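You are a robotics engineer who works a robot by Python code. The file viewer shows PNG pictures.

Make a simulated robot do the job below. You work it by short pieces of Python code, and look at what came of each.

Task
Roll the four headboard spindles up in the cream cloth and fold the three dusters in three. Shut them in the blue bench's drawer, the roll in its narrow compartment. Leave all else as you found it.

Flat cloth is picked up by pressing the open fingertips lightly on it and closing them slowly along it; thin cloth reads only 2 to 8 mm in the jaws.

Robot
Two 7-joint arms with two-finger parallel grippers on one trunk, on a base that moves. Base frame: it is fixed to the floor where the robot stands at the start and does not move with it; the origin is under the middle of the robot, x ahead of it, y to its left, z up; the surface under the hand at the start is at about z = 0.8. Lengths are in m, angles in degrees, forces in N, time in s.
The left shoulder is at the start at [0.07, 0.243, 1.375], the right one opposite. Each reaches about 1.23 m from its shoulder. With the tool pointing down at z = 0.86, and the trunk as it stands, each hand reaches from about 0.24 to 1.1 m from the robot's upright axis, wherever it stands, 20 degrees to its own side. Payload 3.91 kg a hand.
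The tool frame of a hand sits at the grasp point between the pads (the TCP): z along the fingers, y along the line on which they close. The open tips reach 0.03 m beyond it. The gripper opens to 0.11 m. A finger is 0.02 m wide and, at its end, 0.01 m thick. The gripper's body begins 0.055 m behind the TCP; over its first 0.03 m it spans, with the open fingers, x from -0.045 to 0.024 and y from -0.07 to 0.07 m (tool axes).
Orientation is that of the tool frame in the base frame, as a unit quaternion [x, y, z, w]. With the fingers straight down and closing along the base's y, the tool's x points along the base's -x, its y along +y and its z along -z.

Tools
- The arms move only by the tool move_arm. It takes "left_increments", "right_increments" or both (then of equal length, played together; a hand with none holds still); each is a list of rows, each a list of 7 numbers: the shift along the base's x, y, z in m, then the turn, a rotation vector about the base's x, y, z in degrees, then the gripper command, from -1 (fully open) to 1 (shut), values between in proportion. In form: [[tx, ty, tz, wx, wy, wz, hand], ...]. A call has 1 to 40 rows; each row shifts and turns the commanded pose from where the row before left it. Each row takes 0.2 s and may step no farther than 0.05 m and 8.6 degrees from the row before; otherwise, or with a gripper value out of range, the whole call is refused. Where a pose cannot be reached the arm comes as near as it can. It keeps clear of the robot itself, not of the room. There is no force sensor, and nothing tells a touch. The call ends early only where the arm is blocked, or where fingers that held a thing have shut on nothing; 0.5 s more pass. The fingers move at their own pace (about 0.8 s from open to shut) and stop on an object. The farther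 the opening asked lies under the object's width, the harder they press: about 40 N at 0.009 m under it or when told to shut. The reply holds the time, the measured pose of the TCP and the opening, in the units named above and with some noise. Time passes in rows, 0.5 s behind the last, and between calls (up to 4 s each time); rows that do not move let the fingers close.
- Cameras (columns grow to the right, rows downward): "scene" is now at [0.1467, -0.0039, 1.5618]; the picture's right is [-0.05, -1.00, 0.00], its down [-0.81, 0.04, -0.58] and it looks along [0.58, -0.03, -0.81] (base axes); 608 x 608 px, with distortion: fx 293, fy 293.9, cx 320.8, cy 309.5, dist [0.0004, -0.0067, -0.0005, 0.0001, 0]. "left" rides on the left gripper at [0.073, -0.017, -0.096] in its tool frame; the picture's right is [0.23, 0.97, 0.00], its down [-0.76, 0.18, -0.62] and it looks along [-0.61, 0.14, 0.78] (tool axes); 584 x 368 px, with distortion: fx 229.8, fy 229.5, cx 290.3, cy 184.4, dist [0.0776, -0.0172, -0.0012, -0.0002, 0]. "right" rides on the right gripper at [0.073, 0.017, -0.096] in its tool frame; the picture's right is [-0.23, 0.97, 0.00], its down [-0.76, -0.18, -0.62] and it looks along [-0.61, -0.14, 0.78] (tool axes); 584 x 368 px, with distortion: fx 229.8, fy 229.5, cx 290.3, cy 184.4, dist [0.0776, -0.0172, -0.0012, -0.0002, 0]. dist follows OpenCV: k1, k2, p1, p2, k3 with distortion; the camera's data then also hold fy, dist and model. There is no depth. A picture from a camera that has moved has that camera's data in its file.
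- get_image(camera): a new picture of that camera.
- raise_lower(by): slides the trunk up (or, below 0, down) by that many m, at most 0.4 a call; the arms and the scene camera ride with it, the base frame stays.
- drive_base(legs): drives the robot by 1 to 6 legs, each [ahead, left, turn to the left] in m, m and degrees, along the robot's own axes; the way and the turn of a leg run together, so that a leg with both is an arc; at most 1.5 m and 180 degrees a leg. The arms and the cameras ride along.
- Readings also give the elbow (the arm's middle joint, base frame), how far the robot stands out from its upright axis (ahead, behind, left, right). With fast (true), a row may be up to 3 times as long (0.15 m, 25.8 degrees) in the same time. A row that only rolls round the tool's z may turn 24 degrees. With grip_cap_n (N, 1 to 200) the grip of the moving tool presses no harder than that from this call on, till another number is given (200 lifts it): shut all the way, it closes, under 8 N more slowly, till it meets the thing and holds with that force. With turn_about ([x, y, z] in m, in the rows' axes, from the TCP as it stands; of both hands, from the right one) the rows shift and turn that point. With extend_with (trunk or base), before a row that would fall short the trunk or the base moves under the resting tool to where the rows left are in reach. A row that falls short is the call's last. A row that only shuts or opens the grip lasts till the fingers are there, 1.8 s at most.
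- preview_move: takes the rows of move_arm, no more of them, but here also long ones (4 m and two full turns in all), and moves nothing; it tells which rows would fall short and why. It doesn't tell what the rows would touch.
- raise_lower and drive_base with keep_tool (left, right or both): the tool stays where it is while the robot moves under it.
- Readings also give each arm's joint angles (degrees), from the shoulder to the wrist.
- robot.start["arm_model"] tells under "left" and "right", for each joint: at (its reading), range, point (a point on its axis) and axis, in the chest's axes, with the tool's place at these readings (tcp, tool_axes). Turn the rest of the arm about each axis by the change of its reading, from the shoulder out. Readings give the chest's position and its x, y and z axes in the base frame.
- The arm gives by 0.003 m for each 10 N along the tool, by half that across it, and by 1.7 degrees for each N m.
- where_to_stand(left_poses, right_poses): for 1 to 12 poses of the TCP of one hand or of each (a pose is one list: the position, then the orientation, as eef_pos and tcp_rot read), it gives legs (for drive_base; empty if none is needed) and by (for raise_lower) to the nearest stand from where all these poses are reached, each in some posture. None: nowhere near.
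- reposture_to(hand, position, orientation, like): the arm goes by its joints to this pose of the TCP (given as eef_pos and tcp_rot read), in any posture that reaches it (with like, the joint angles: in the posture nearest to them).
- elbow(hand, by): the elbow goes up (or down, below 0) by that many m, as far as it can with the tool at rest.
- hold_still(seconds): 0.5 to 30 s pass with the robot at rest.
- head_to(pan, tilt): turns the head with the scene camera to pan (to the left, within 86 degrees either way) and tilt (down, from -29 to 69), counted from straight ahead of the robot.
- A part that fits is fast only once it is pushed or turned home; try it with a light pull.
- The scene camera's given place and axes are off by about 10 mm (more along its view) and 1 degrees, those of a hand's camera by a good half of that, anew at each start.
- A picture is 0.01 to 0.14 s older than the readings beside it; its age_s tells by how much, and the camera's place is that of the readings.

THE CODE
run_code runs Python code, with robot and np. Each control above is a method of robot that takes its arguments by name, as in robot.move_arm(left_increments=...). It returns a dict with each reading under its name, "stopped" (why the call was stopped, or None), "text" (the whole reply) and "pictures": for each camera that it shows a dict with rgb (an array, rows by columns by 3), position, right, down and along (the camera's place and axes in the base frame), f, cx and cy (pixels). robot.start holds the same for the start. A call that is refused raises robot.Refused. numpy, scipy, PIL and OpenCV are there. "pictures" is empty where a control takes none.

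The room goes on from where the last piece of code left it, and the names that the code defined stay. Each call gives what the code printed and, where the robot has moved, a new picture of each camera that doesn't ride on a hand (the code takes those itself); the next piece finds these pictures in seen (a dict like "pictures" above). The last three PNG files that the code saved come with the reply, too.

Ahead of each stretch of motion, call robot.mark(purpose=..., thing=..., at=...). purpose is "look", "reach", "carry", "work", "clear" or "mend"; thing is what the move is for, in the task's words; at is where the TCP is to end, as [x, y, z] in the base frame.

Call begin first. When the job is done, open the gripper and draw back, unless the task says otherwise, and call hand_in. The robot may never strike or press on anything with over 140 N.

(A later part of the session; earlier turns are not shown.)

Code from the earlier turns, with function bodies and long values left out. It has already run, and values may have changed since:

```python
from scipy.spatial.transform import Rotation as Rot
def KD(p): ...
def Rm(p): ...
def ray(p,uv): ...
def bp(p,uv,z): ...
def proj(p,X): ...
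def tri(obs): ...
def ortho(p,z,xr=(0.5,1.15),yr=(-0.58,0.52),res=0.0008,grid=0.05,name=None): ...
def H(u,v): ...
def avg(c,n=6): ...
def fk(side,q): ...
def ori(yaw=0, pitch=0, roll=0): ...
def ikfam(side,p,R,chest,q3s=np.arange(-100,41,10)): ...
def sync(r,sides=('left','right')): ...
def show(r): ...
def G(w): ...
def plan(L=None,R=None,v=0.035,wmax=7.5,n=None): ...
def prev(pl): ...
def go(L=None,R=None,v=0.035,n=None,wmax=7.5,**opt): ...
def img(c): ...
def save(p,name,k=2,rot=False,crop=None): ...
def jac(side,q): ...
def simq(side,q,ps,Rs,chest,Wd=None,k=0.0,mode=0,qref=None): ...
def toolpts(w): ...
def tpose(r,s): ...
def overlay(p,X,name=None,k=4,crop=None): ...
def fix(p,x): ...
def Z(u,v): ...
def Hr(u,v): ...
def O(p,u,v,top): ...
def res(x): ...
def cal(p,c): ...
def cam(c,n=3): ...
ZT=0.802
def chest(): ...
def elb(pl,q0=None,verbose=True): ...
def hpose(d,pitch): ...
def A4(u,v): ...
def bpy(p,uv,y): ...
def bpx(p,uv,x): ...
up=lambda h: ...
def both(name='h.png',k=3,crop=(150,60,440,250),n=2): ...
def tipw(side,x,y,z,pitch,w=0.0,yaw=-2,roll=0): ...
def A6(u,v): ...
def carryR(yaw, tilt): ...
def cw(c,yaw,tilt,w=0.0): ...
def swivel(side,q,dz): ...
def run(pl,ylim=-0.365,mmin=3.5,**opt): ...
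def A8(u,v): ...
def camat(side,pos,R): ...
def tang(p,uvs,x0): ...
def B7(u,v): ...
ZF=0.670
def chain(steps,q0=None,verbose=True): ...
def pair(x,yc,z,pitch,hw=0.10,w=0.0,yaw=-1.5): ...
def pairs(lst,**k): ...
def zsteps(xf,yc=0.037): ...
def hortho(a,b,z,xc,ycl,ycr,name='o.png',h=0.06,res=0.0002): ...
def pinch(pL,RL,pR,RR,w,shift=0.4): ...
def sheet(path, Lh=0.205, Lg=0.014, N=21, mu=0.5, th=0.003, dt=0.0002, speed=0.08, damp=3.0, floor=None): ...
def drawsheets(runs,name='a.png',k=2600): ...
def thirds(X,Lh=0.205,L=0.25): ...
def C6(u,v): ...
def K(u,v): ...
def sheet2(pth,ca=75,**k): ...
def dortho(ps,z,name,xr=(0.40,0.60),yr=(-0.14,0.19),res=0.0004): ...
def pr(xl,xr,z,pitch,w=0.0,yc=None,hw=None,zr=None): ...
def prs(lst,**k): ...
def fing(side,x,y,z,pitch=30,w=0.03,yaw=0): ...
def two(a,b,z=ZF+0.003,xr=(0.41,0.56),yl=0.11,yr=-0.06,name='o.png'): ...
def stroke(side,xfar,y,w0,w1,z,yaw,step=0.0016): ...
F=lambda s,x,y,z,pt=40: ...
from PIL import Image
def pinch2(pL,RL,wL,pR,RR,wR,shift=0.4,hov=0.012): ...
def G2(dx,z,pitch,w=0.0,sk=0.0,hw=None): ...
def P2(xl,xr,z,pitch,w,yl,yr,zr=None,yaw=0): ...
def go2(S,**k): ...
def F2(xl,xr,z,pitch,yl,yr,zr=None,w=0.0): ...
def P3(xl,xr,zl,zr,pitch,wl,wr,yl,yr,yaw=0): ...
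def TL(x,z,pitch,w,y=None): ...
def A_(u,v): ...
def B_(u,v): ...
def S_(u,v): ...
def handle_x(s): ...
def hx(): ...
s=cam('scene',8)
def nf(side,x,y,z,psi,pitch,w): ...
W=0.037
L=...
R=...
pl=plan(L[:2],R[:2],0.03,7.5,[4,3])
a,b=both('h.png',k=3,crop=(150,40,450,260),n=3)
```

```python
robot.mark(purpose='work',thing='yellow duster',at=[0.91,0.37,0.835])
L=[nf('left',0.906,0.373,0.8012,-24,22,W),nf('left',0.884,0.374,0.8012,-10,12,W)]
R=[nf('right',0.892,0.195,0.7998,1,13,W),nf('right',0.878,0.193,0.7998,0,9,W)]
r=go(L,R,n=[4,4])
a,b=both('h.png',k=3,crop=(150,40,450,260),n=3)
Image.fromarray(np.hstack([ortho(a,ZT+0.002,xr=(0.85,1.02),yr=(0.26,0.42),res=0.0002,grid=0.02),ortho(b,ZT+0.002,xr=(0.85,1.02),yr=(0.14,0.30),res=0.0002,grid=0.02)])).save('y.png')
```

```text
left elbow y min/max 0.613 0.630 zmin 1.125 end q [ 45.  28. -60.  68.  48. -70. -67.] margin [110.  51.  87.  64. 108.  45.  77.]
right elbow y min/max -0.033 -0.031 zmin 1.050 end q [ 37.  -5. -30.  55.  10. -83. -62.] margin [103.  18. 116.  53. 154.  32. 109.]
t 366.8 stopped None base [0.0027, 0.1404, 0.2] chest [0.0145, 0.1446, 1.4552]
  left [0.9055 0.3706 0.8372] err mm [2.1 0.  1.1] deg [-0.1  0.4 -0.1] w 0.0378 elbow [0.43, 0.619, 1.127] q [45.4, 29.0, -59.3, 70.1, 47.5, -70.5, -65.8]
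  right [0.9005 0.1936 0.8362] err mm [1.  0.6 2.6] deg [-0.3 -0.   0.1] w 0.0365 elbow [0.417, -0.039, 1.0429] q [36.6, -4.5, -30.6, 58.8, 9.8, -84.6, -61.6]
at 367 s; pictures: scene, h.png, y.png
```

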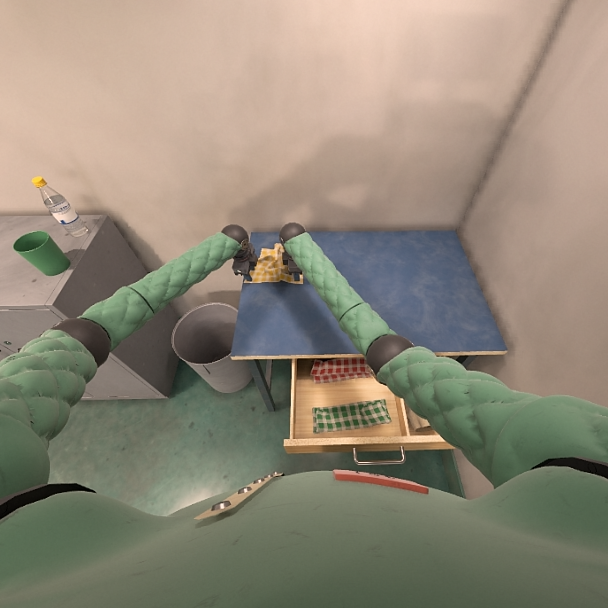

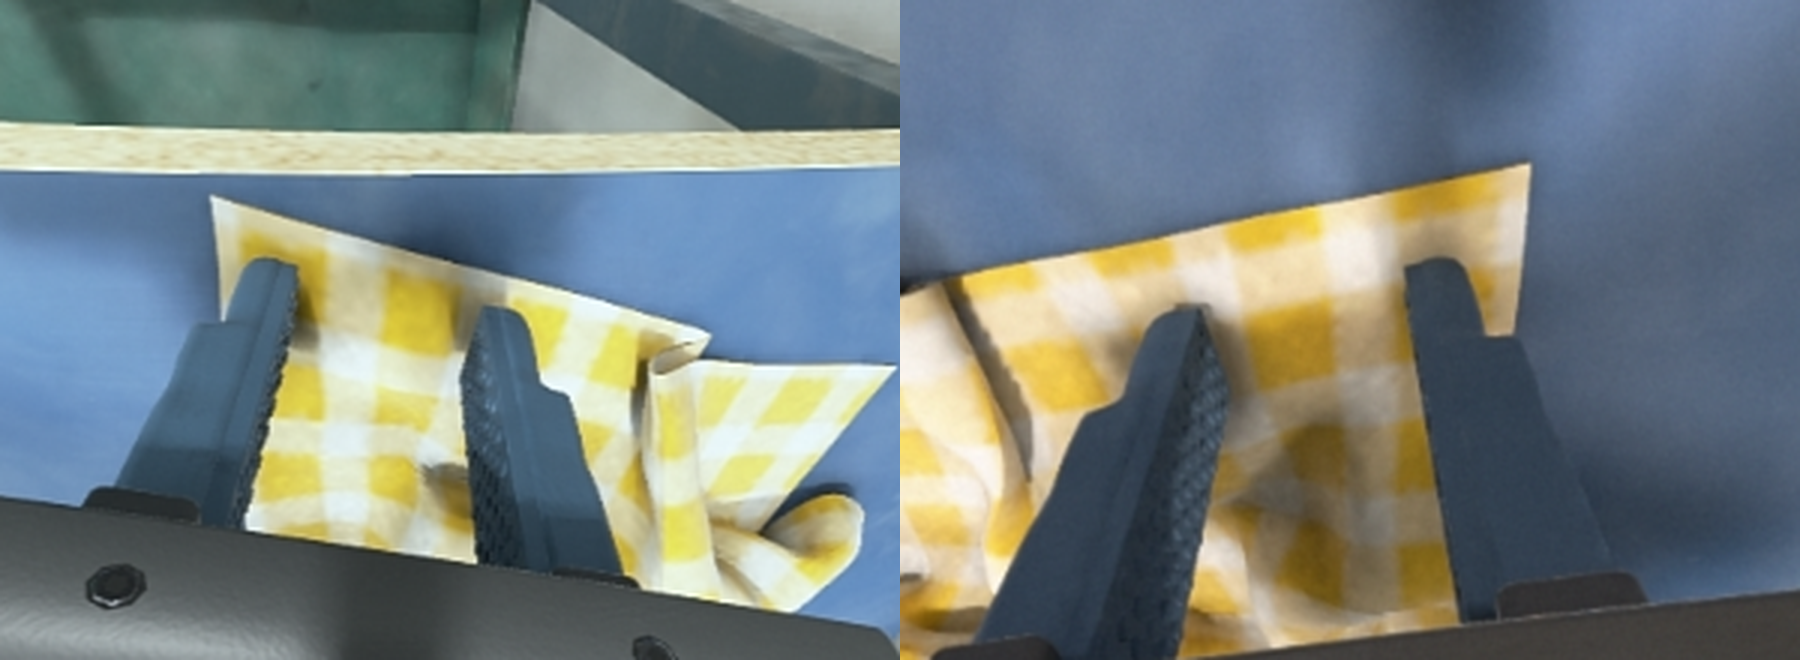

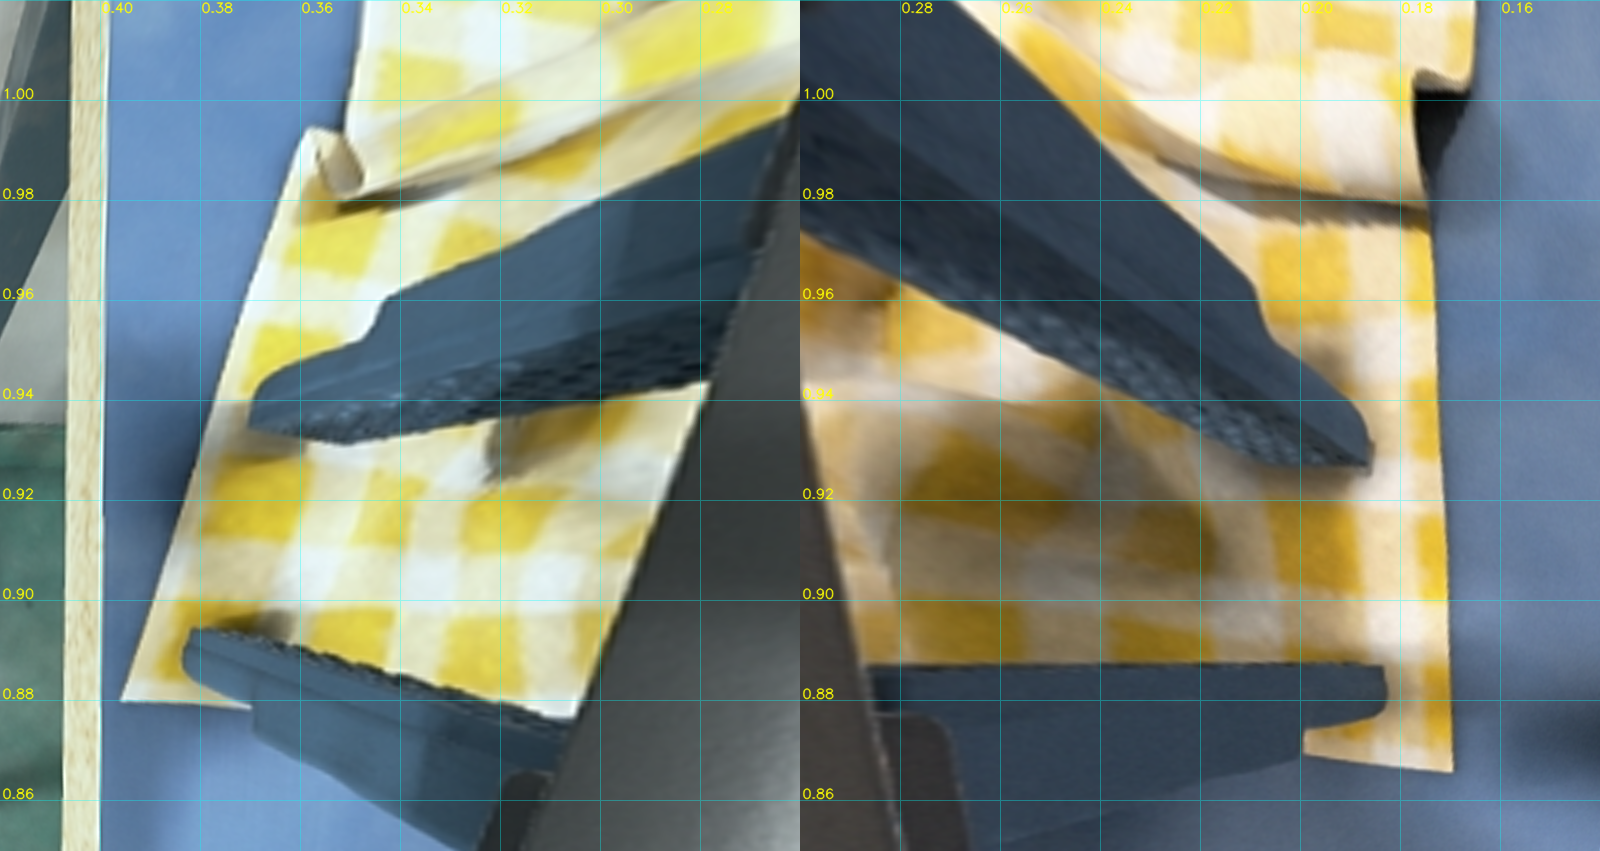

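```python
pL,RL,_=nf('left',0.884,0.374,0.7996,-10,-0.3,W); pR,RR,_=nf('right',0.878,0.193,0.7988,0,-0.3,W)
dL=RL.apply([0,1,0]); dR=-RR.apply([0,1,0]); dL[2]=0; dR[2]=0
r=go(L=[(pL,RL,W),(None,None,W),(pL+dL*W*0.4,RL,0.004),(None,None,0.0)],R=[(pR,RR,W),(None,None,W),(pR+dR*W*0.4,RR,0.004),(None,None,0.0)],n=[3,1,6,1],grip_cap_n=30)
a,b=both('h.png',k=3,crop=(150,40,450,260),n=3)
```

```text
left elbow y min/max 0.557 0.600 zmin 1.129 end q [ 50.  22. -61.  54.  54. -78. -73.] margin [112.  45.  86.  52. 110.  36.  99.]
right elbow y min/max -0.025 -0.005 zmin 1.060 end q [ 44.  -8. -28.  42.  14. -85. -65.] margin [104.  15. 117.  40. 150.  28. 107.]
t 369.2 stopped None base [0.0027, 0.1404, 0.2] chest [0.0133, 0.1443, 1.4553]
  left [0.9264 0.366  0.8323] err mm [ 1.6 -0.8  2.8] deg [-0.4  0.3 -0.2] w 0.0022 elbow [0.474, 0.565, 1.143] q [50.2, 22.8, -60.0, 57.0, 53.5, -79.6, -72.6]
  right [0.9207 0.1932 0.8323] err mm [1.2 0.2 3.6] deg [0.1 0.3 0.2] w 0.0019 elbow [0.46, -0.013, 1.089] q [43.2, -7.4, -28.2, 45.5, 14.1, -87.4, -64.8]
at 369 s; pictures: scene, h.png
```

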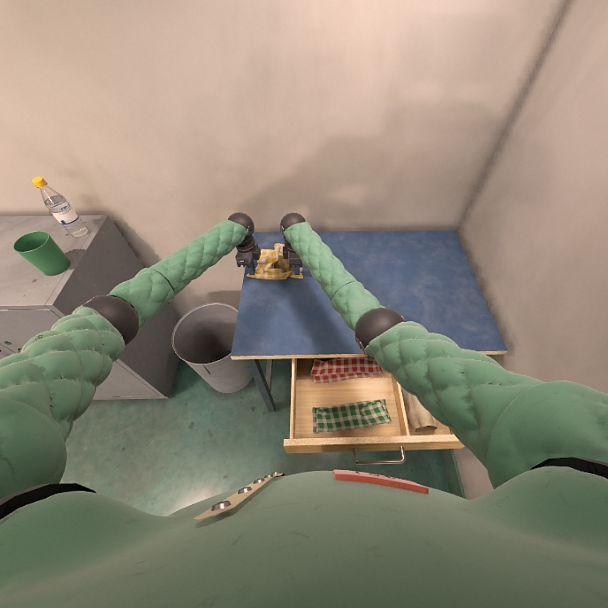

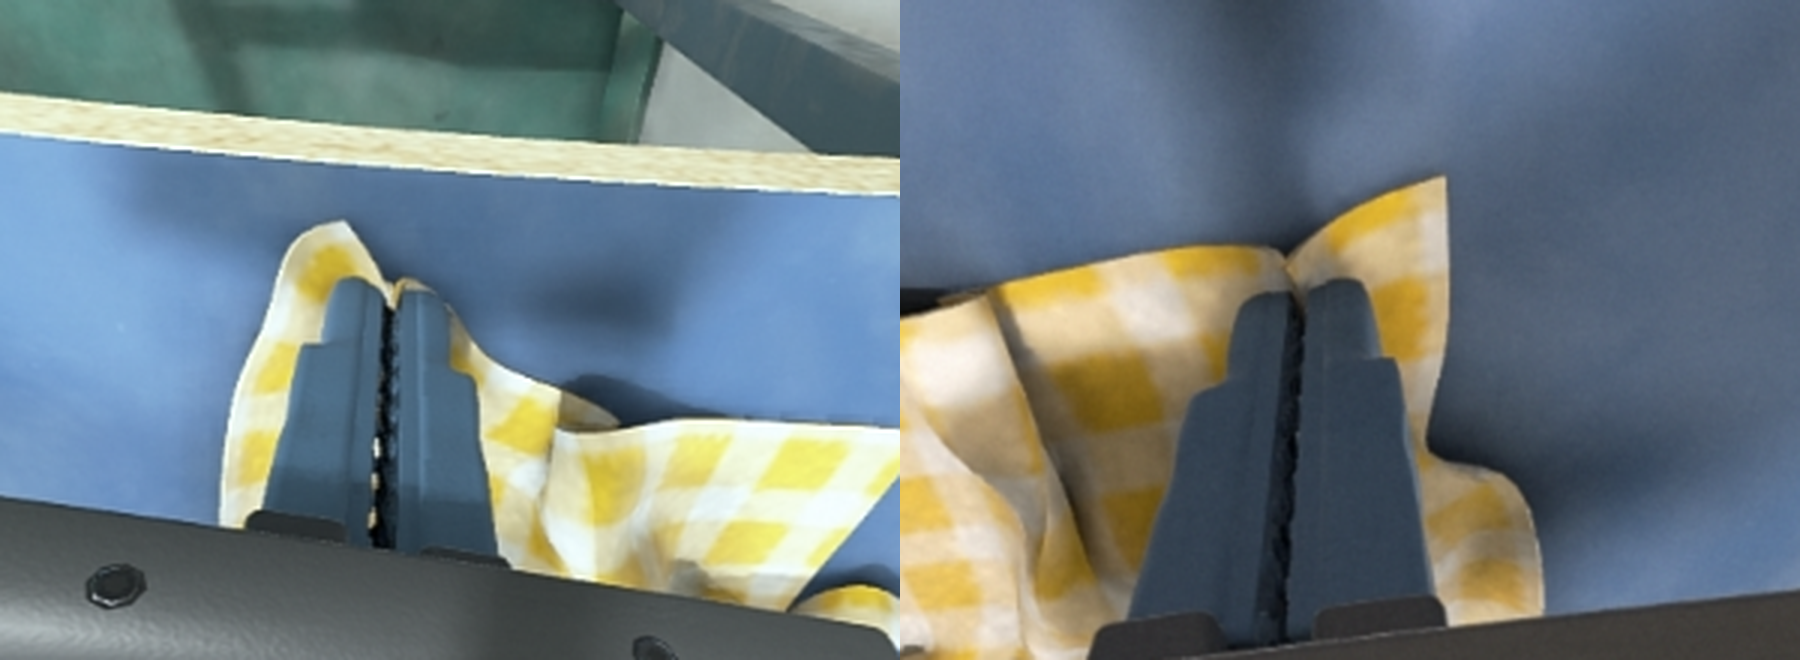

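```python
robot.mark(purpose='carry',thing='yellow duster',at=[0.52,0.12,1.0])
def PP(x,yc,hw,z,p,yl=-2,yr=-2,dx=0.0,dz=0.0): return tipw('left',x-dx/2,yc+hw,z+dz/2,p,0.0,yl),tipw('right',x+dx/2,yc-hw,z-dz/2,p,0.0,yr)
S=[PP(0.905,0.278,0.088,0.835,7,-8,0),PP(0.84,0.255,0.092,0.90,14,-4,0),PP(0.72,0.15,0.094,0.975,21,0,0),PP(0.615,0.05,0.095,1.01,27,2,2,0.008),PP(0.535,0.025,0.095,0.995,28,4,4,0.014)]
pl=plan([s[0] for s in S],[s[1] for s in S],[0.018,0.028,0.032,0.03,0.02],7.5,None); o=elb(pl); prev(pl)
```

```text
left elbow y min/max 0.572 0.681 zmin 1.044 end q [  32.   26.  -70.  129.   14. -105.  -10.] margin [ 98.  46.  77.  15. 112.  10. 101.]
right elbow y min/max -0.336 -0.014 zmin 0.956 end q [ -4.  27. -20. 136.  11. -97. -61.] margin [ 62.  16. 116.   8. 151.  12. 108.]
24 rows: every row is in reach
at 369 s; pictures: scene
```

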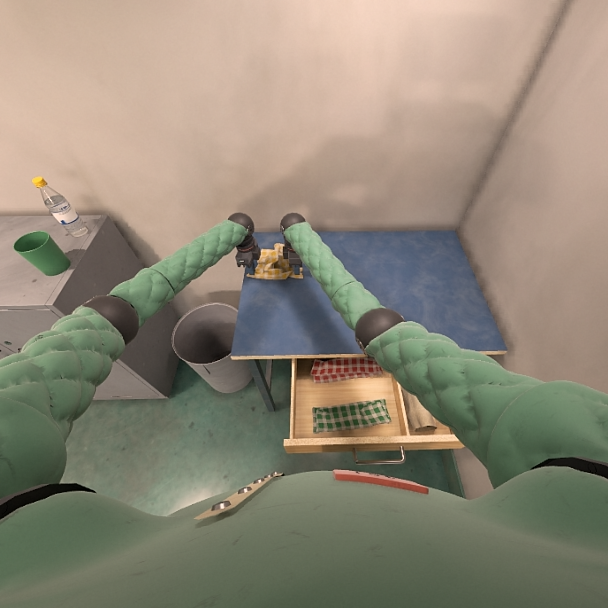

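```python
r=run(pl)
a,b=both('h.png',k=1.7,crop=(0,0,584,368),n=3)
s=cam('scene',4); save(s,'s.png',5,crop=(260,280,460,480))
```

```text
left elbow y min/max 0.572 0.681 zmin 1.044 end q [  32.   26.  -70.  129.   14. -105.  -10.] margin [ 98.  46.  77.  15. 112.  10. 101.]
right elbow y min/max -0.336 -0.014 zmin 0.956 end q [ -4.  27. -20. 136.  11. -97. -61.] margin [ 62.  16. 116.   8. 151.  12. 108.]
t 374.6 stopped None base [0.0028, 0.1404, 0.2] chest [0.0071, 0.1399, 1.4549]
  left [0.5139 0.1165 1.0221] err mm [-0.  -3.5  0.6] deg [-0.1 -0.2 -0.3] w 0.0022 elbow [0.357, 0.593, 1.046] q [33.7, 26.4, -71.2, 129.6, 13.9, -105.4, -9.7]
  right [ 0.5276 -0.0714  1.0238] err mm [-0.3 -1.4  2.3] deg [-0.1 -0.1  0.2] w 0.0019 elbow [0.072, -0.33, 0.964] q [-4.0, 26.3, -19.1, 137.6, 10.3, -97.9, -62.1]
at 378 s; pictures: scene, h.png, s.png
```

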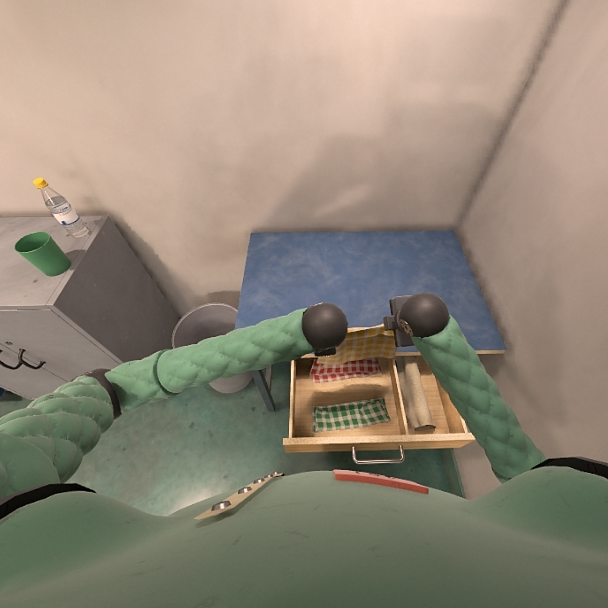

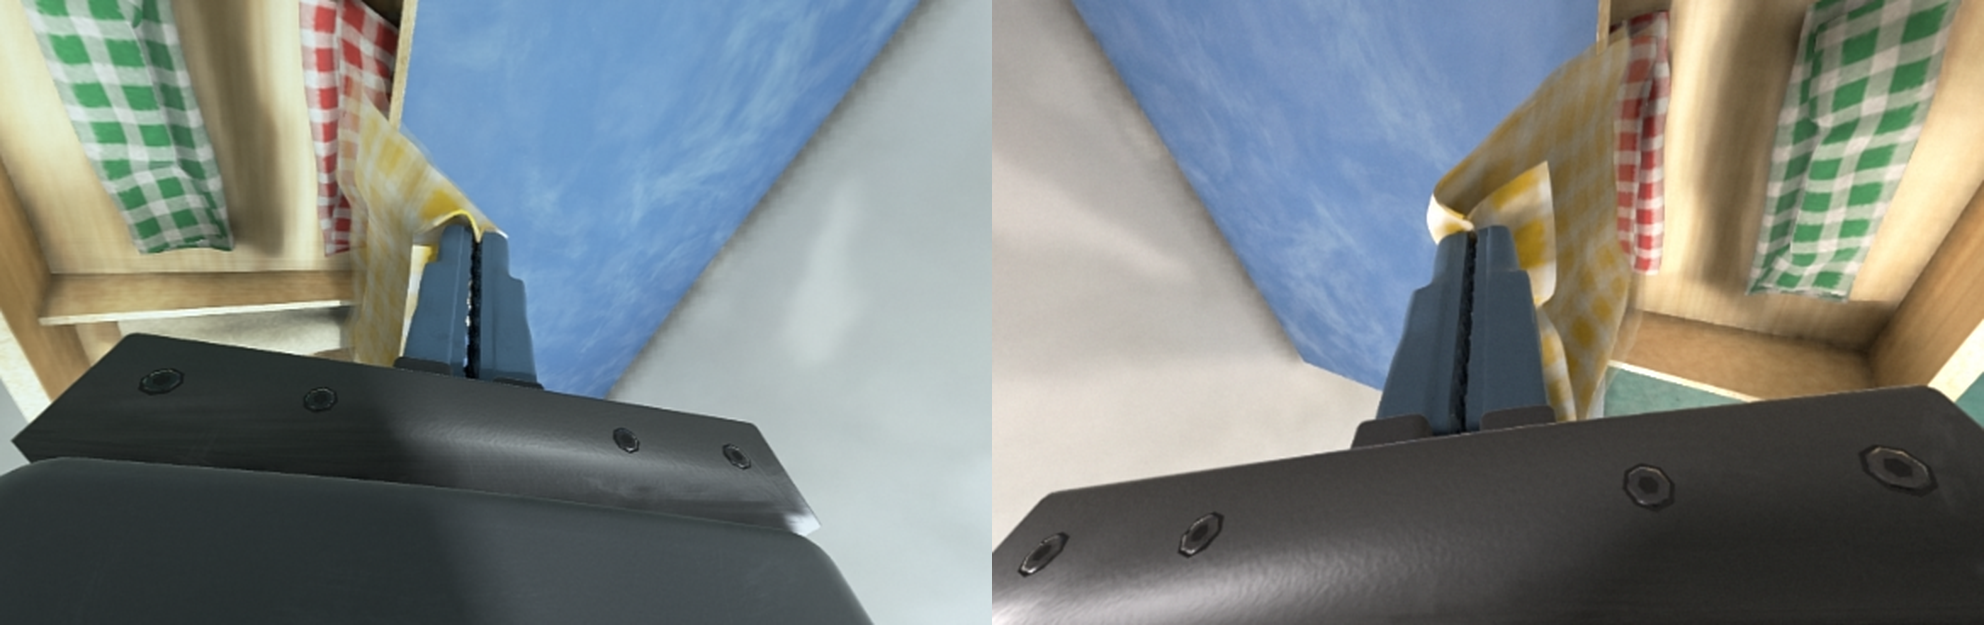

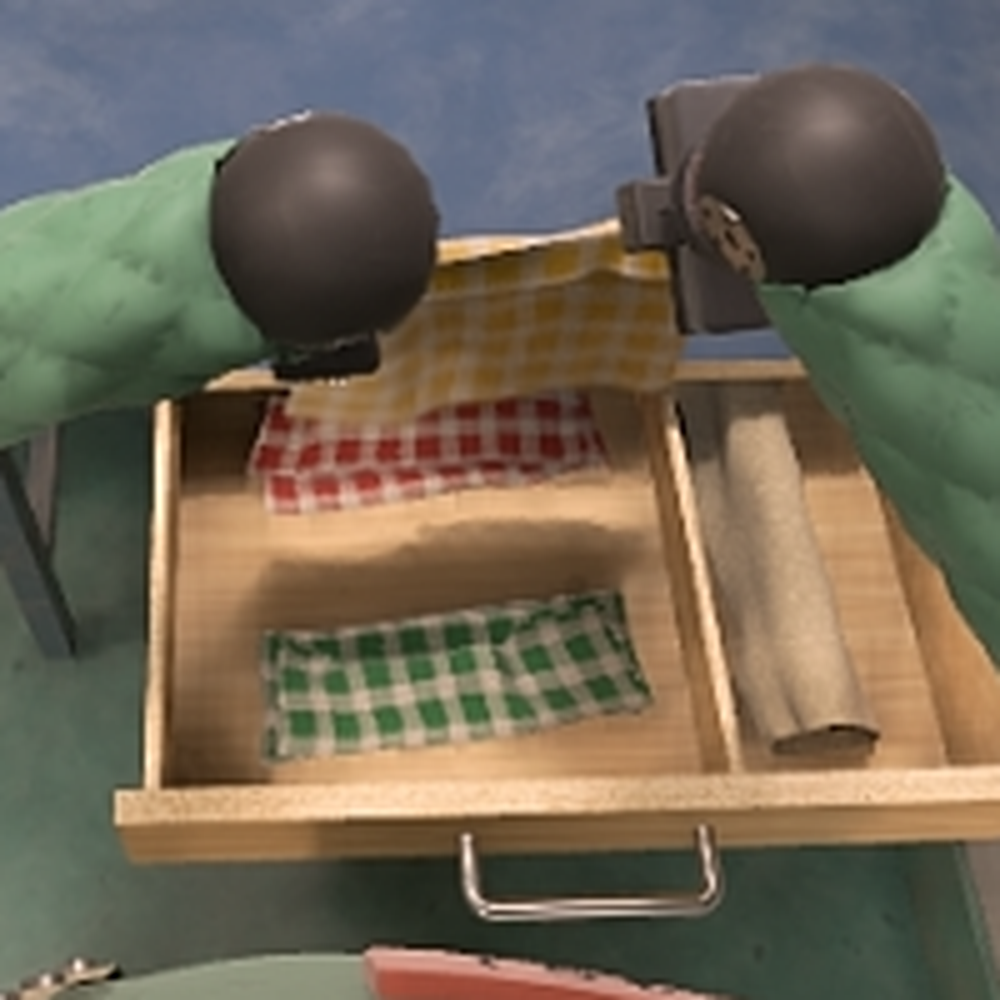

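```python
a,b=cam('left',2),cam('right',2); s=cam('scene',3)
save(a,'a.png',4,crop=(150,0,380,230)); save(b,'b.png',4,crop=(220,0,450,260)); save(s,'s.png',10,crop=(300,310,410,390))
ya,yb,ys=a,b,s
```

```text
at 378 s; pictures: a.png, b.png, s.png
```

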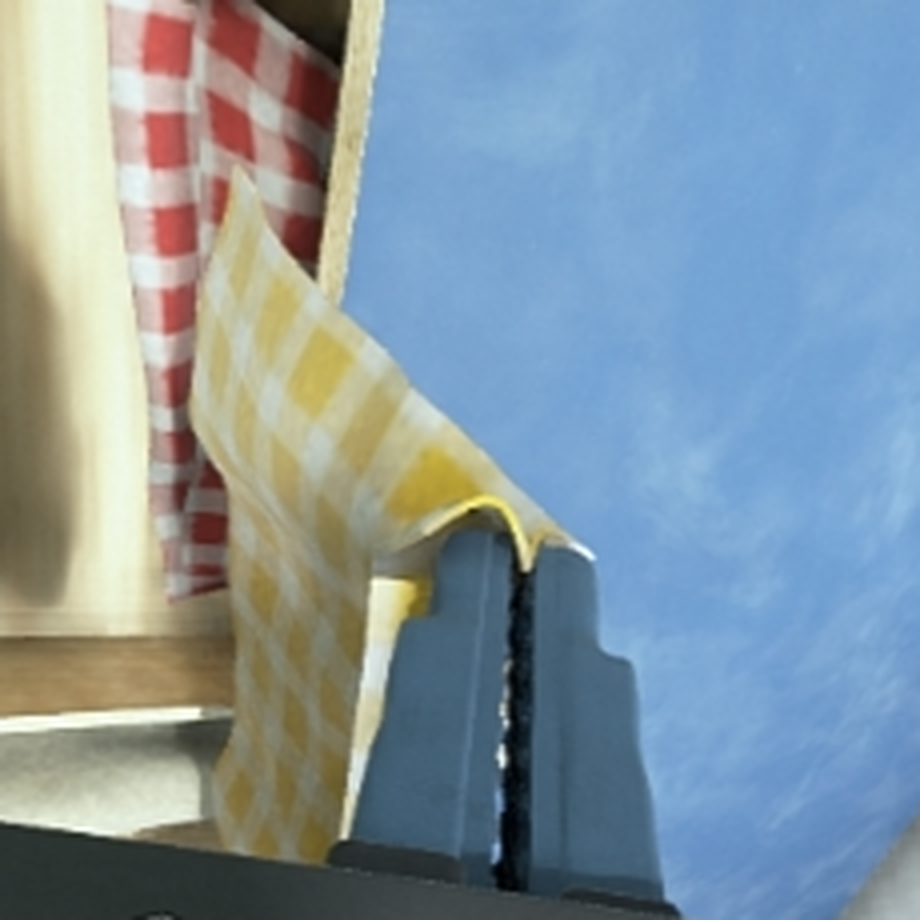

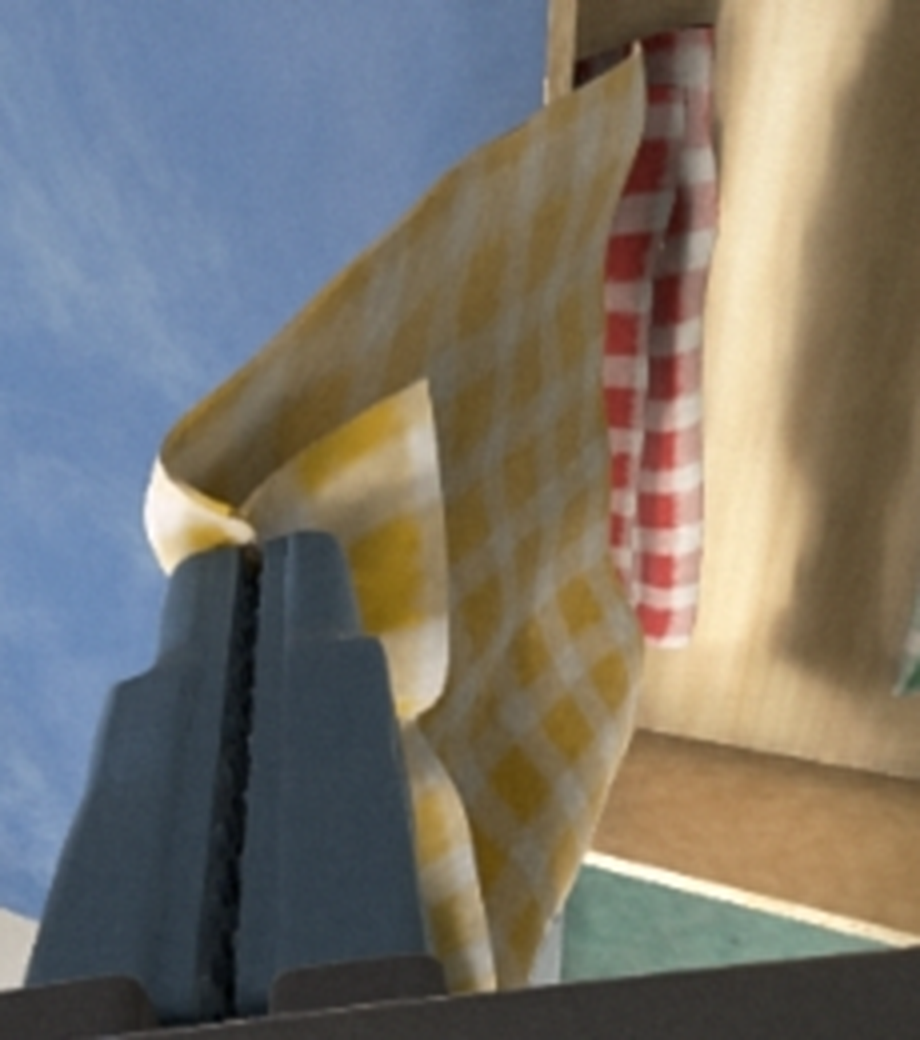

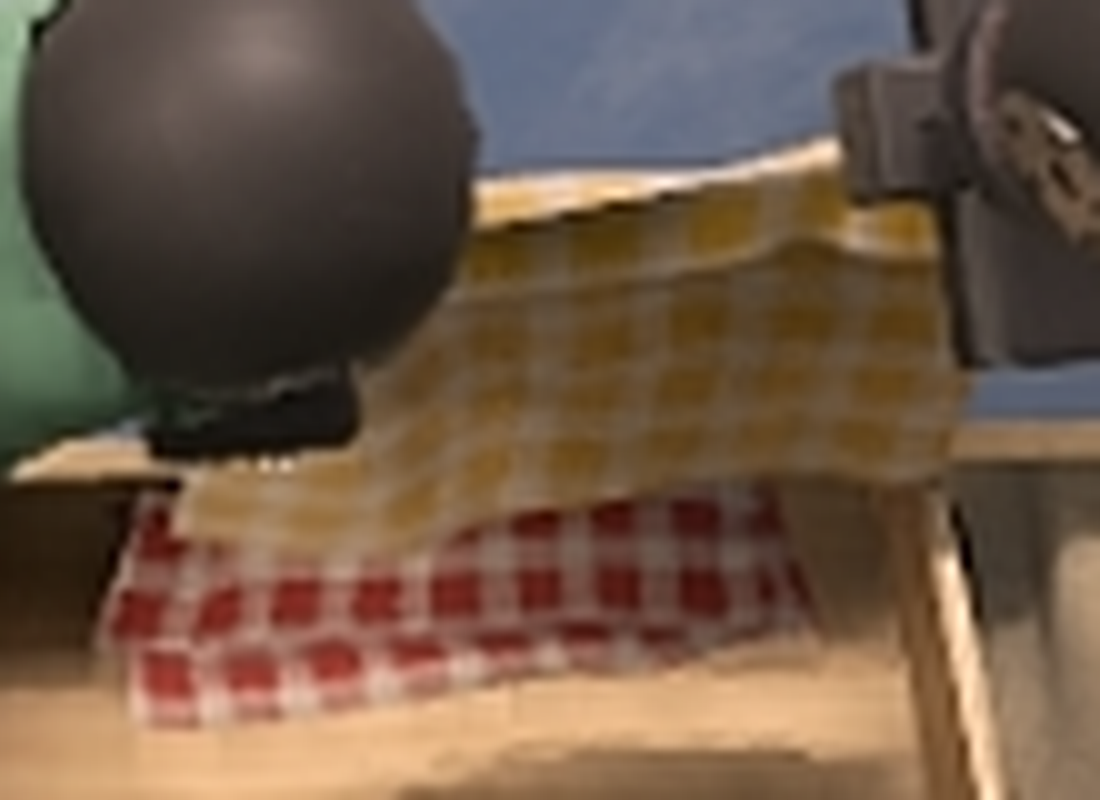

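```python
print('L corner',tri([(ya,(150+238/4-.4,163/4-.4)),(ys,(300+172/10-.45,310+535/10-.45))]))
print('R corner',tri([(yb,(220+637/4-.4,42/4-.4)),(ys,(300+945/10-.45,310+470/10-.45))]))
print('bulge',tri([(ya,(150+192/4-.4,420/4-.4)),(yb,(220+643/4-.4,640/4-.4))]), tri([(ya,(150+192/4-.4,420/4-.4)),(ys,(300+385/10-.45,310+558/10-.45))]))
print('hem R cam',np.round(bp(yb,np.array([[220+637/4,42/4],[220+643/4,130/4],[220+607/4,240/4],[220+608/4,500/4],[220+643/4,640/4],[220+585/4,860/4]]),0.80),3))
print('hem L cam',np.round(bp(ya,np.array([[150+238/4,163/4],[150+197/4,300/4],[150+192/4,420/4],[150+228/4,500/4],[150+235/4,700/4],[150+214/4,790/4]]),0.80),3))
print('tail R', np.round(bp(yb,np.array([[220+427/4,378/4]]),0.985),3))
```

```text
L corner (array([0.52870464, 0.12811436, 0.81671106]), [0.0011881866791384201, 0.0011881866791383807])
R corner (array([ 0.5368929 , -0.11290547,  0.82587999]), [1.7392159081512248e-05, 1.7392159081597022e-05])
bulge (array([0.52265941, 0.05372272, 0.80543752]), [0.001065481445727909, 0.0010654814457279184]) (array([0.51697807, 0.06239019, 0.82319528]), [0.0007796986433239832, 0.0007796986433238836])
hem R cam [[ 0.542 -0.11   0.8  ]
 [ 0.539 -0.093  0.8  ]
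 [ 0.546 -0.069  0.8  ]
 [ 0.539  0.007  0.8  ]
 [ 0.524  0.058  0.8  ]
 [ 0.538  0.176  0.8  ]]
hem L cam [[ 0.532  0.125  0.8  ]
 [ 0.523  0.088  0.8  ]
 [ 0.523  0.051  0.8  ]
 [ 0.536  0.023  0.8  ]
 [ 0.545 -0.068  0.8  ]
 [ 0.541 -0.12   0.8  ]]
tail R [[ 0.523 -0.098  0.985]]
at 378 s; pictures: none, as the robot has not moved
```

```python
robot.mark(purpose='work',thing='yellow duster',at=[0.47,0.13,0.80])
def Q(x,z,p,dx=0.018,dz=0.004,hw=0.099,yc=0.036): return PP(x,yc,hw,z,p,5,5,dx,dz)
S=[Q(0.540,0.91,24),Q(0.543,0.864,20),Q(0.526,0.845,18),Q(0.484,0.826,15)]
r=go2(S,n=[5,4,3,4])
a,b=both('h.png',k=1.7,crop=(0,0,584,368),n=2)
s=cam('scene',3); 
ortho(s,ZF+0.002,xr=(0.38,0.62),yr=(-0.16,0.22),res=0.0004,grid=0.02,name='o.png')
dortho([a,b],ZF+0.002,'d.png',xr=(0.42,0.58),yr=(-0.14,0.19),res=0.0003)
```

```text
left elbow y min/max 0.602 0.616 zmin 1.019 end q [ 25.  29. -73. 118.  18. -92. -10.] margin [ 91.  51.  74.  17. 146.  13. 161.]
right elbow y min/max -0.326 -0.314 zmin 0.957 end q [-10.  25. -23. 123.  11. -90. -63.] margin [ 56.  47. 124.  10. 153.  19. 108.]
t 381.5 stopped None base [0.0028, 0.1404, 0.2] chest [0.0063, 0.1403, 1.4549]
  left [0.4675 0.1314 0.8569] err mm [ 0.3 -3.6 -0.1] deg [-0.3 -0.1 -0.1] w 0.0022 elbow [0.281, 0.6149, 1.013] q [24.3, 28.9, -73.1, 119.0, 16.8, -93.0, -9.4]
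  right [ 0.4851 -0.0627  0.8549] err mm [-0.1  0.3  1.9] deg [ 0.  -0.3  0.1] w 0.0019 elbow [0.01, -0.324, 0.965] q [-11.0, 25.8, -22.8, 124.6, 10.7, -89.6, -62.7]
at 382 s; pictures: scene, h.png, o.png, d.png
```

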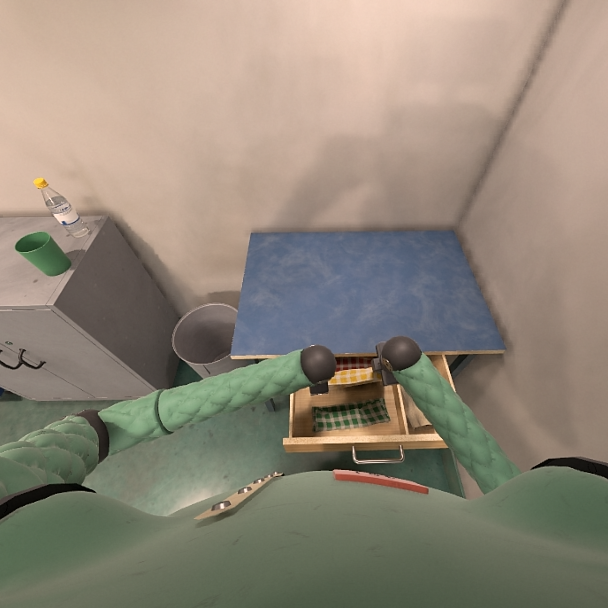

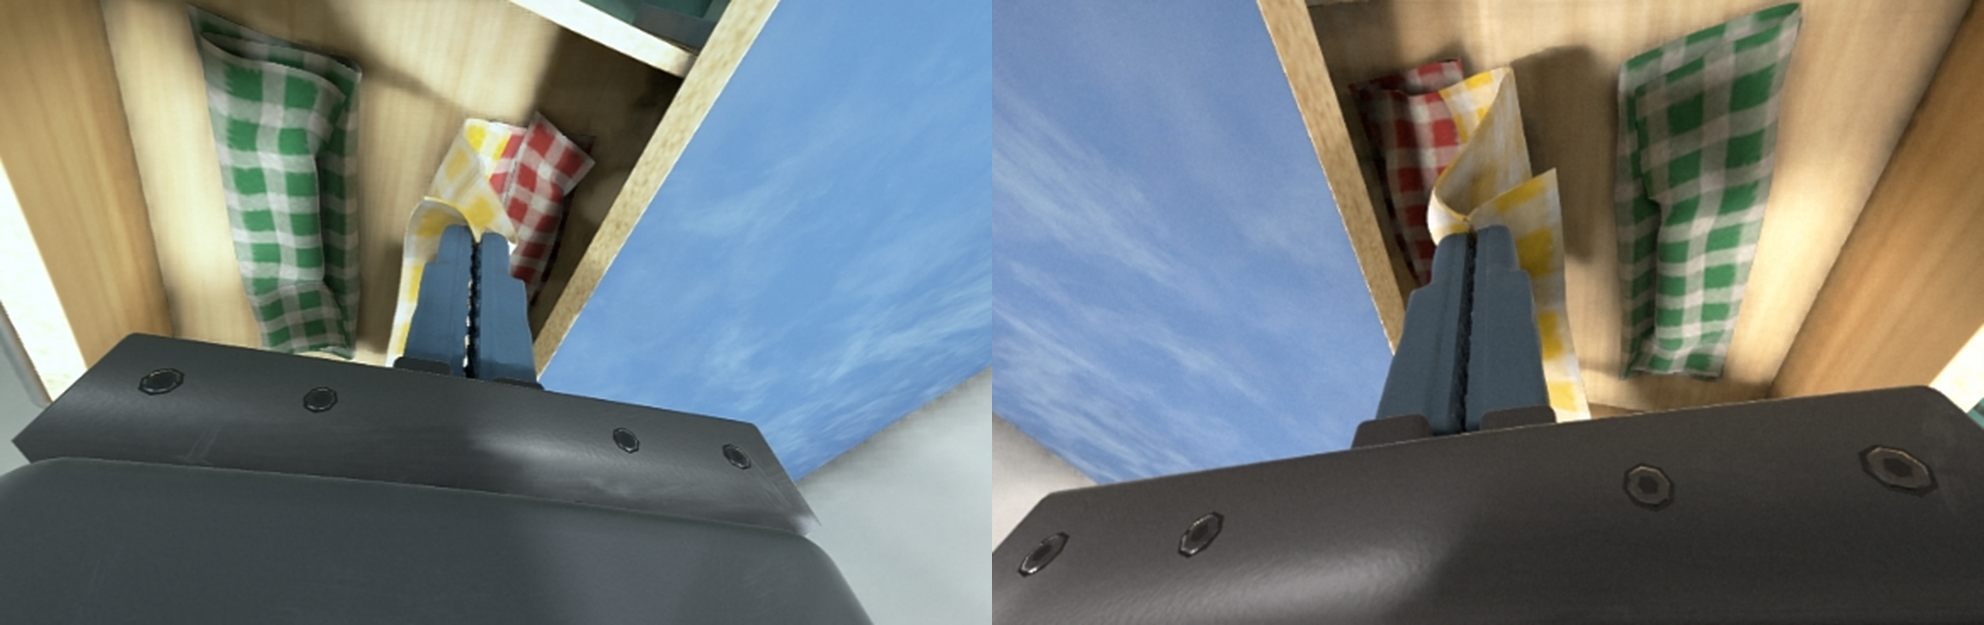

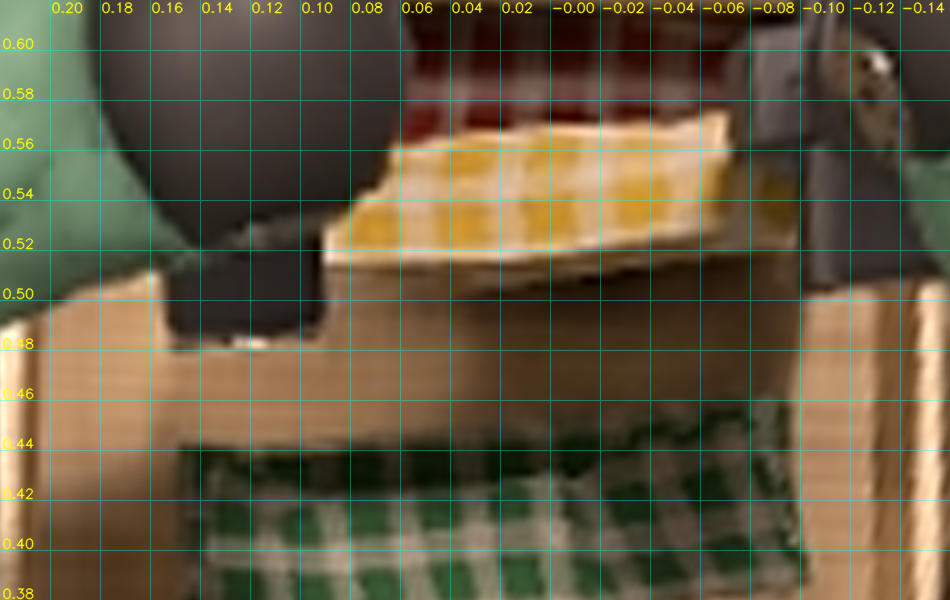

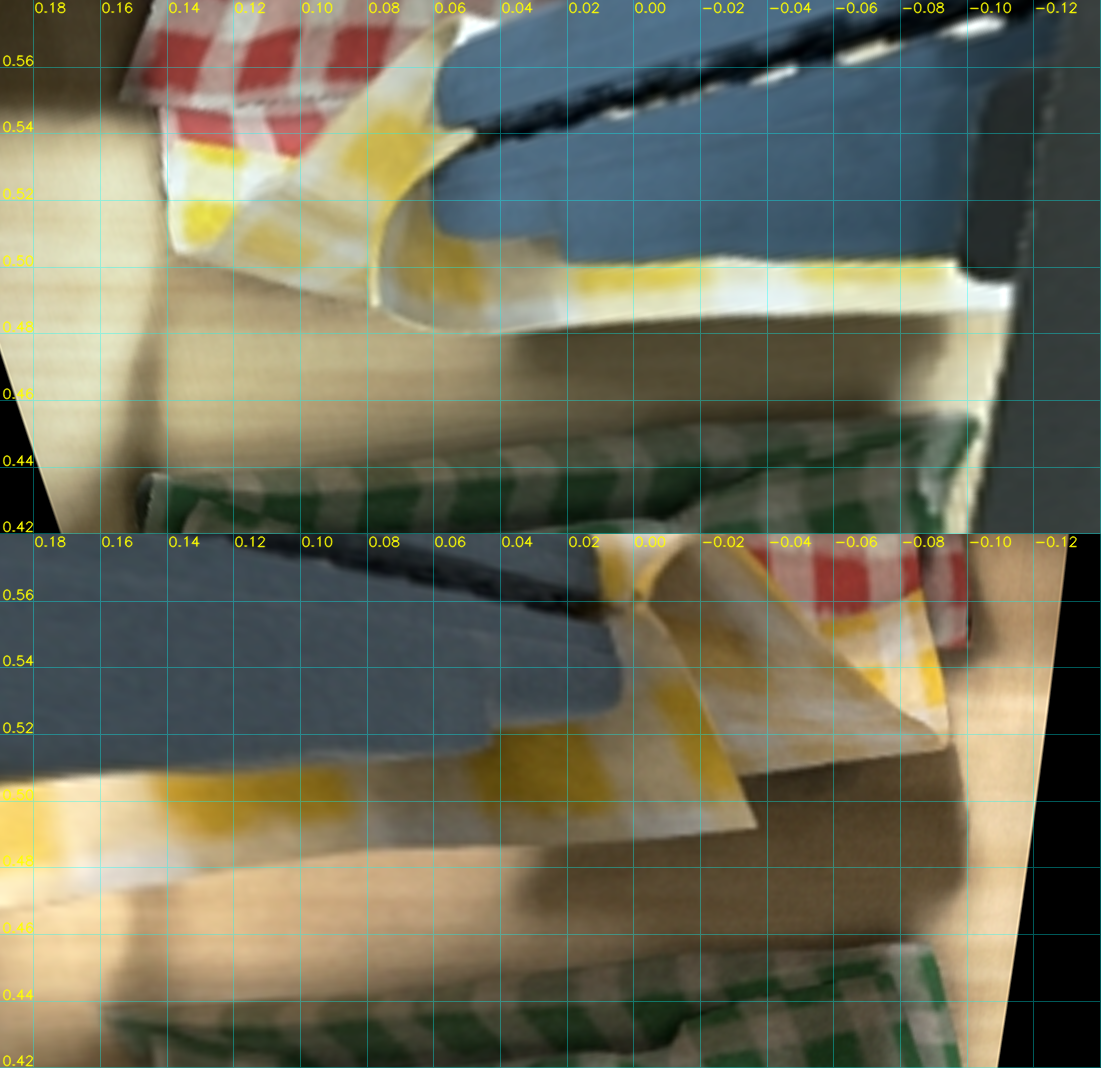

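```python
r=go2([Q(0.458,0.826,15,dx=0.016)],n=[4])
a,b=both('h.png',k=3,crop=(190,20,410,200),n=2)
dortho([a,b],ZF+0.002,'d.png',xr=(0.42,0.58),yr=(-0.14,0.19),res=0.0003)
```

```text
left elbow y min/max 0.616 0.619 zmin 1.013 end q [ 23.  30. -74. 120.  16. -93.  -9.] margin [ 89.  52.  73.  24. 147.  22. 162.]
right elbow y min/max -0.328 -0.323 zmin 0.964 end q [-13.  26. -23. 125.  10. -89. -62.] margin [ 53.  49. 124.  19. 153.  25. 109.]
t 383.0 stopped None base [0.0028, 0.1404, 0.2] chest [0.006, 0.1403, 1.4549]
  left [0.4428 0.1319 0.8568] err mm [ 0.6 -3.1 -0.2] deg [-0.3 -0.1  0.1] w 0.0022 elbow [0.269, 0.618, 1.009] q [22.9, 29.4, -74.0, 120.8, 15.2, -93.8, -8.2]
  right [ 0.4586 -0.0626  0.8547] err mm [0.4 0.4 1.7] deg [ 0.2 -0.3  0.2] w 0.0019 elbow [-0.012, -0.332, 0.972] q [-13.7, 26.7, -23.0, 126.7, 9.8, -89.0, -61.8]
at 384 s; pictures: scene, h.png, d.png
```

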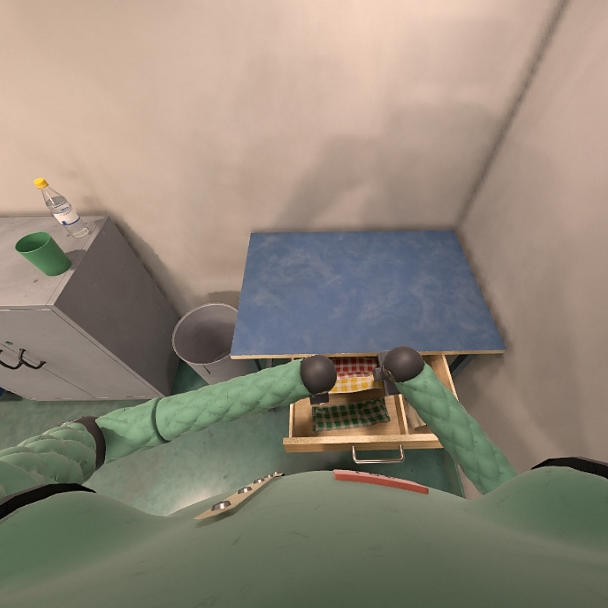

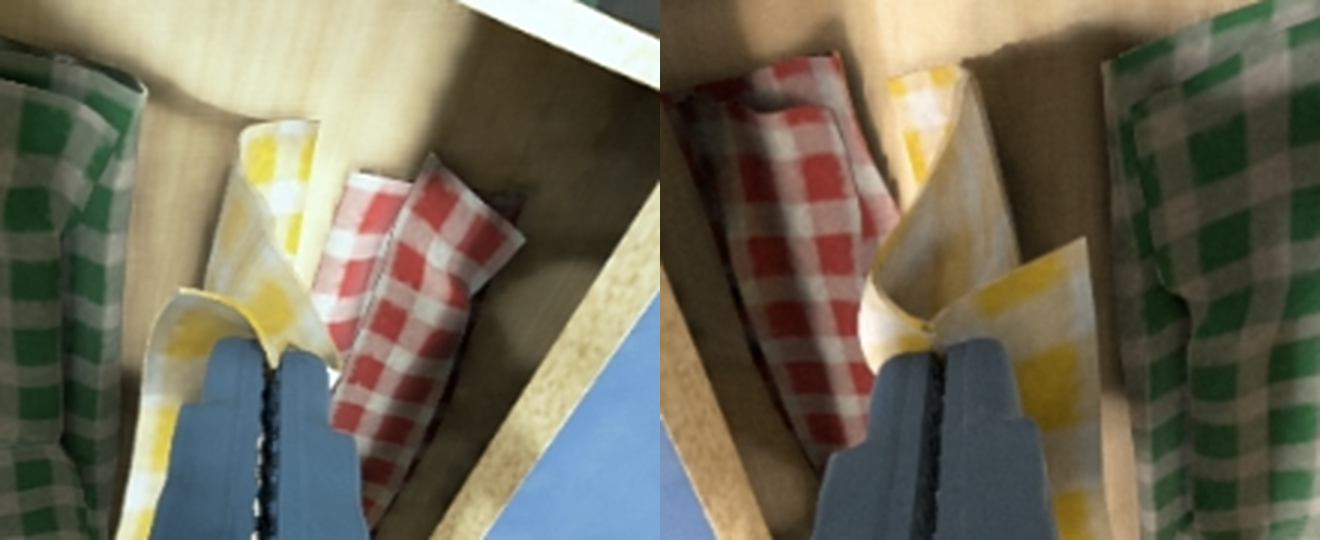

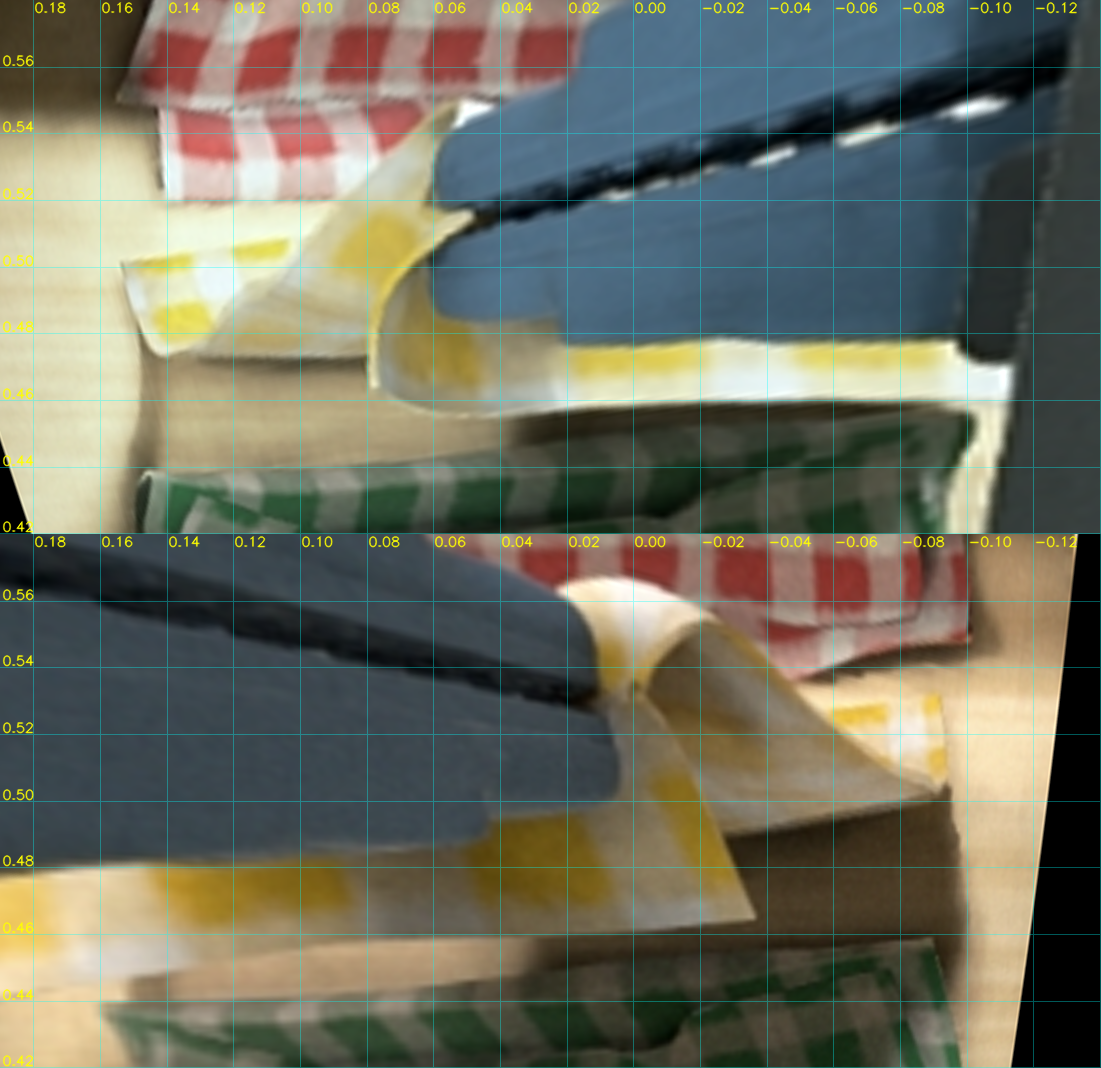

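```python
def Q(x,z,p,dx=0.024,dz=0.003,hw=0.099,yc=0.036): return PP(x,yc,hw,z,p,6,6,dx,dz)
S=[Q(0.443,0.801,15,dx=0.020),Q(0.432,0.782,16),Q(0.455,0.771,18),Q(0.492,0.736,21)]
r=go2(S,n=[3,3,3,5])
a,b=both('h.png',k=3,crop=(150,20,440,220),n=2)
dortho([a,b],ZF+0.003,'d.png',xr=(0.40,0.56),yr=(-0.14,0.19),res=0.0003)
```

```text
left elbow y min/max 0.610 0.621 zmin 1.003 end q [ 21.  29. -76. 109.   7. -82.  -7.] margin [ 86.  52.  71.  24. 149.  22. 164.]
right elbow y min/max -0.333 -0.315 zmin 0.963 end q [-12.  25. -25. 114.   5. -74. -63.] margin [ 50.  48. 122.  19. 154.  27. 109.]
t 387.3 stopped None base [0.0027, 0.1404, 0.2] chest [0.0066, 0.1402, 1.4549]
  left [0.4701 0.1309 0.7658] err mm [ 0.9 -4.1  0.3] deg [-0.6  0.2 -0.3] w 0.0022 elbow [0.258, 0.611, 1.001] q [21.5, 28.6, -76.8, 110.3, 6.9, -81.9, -6.6]
  right [ 0.4931 -0.0632  0.7645] err mm [-0.1 -0.2  2. ] deg [0.5 0.2 0.3] w 0.0019 elbow [-0.009, -0.318, 0.965] q [-13.2, 25.3, -24.7, 115.2, 5.5, -73.7, -63.0]
at 388 s; pictures: scene, h.png, d.png
```

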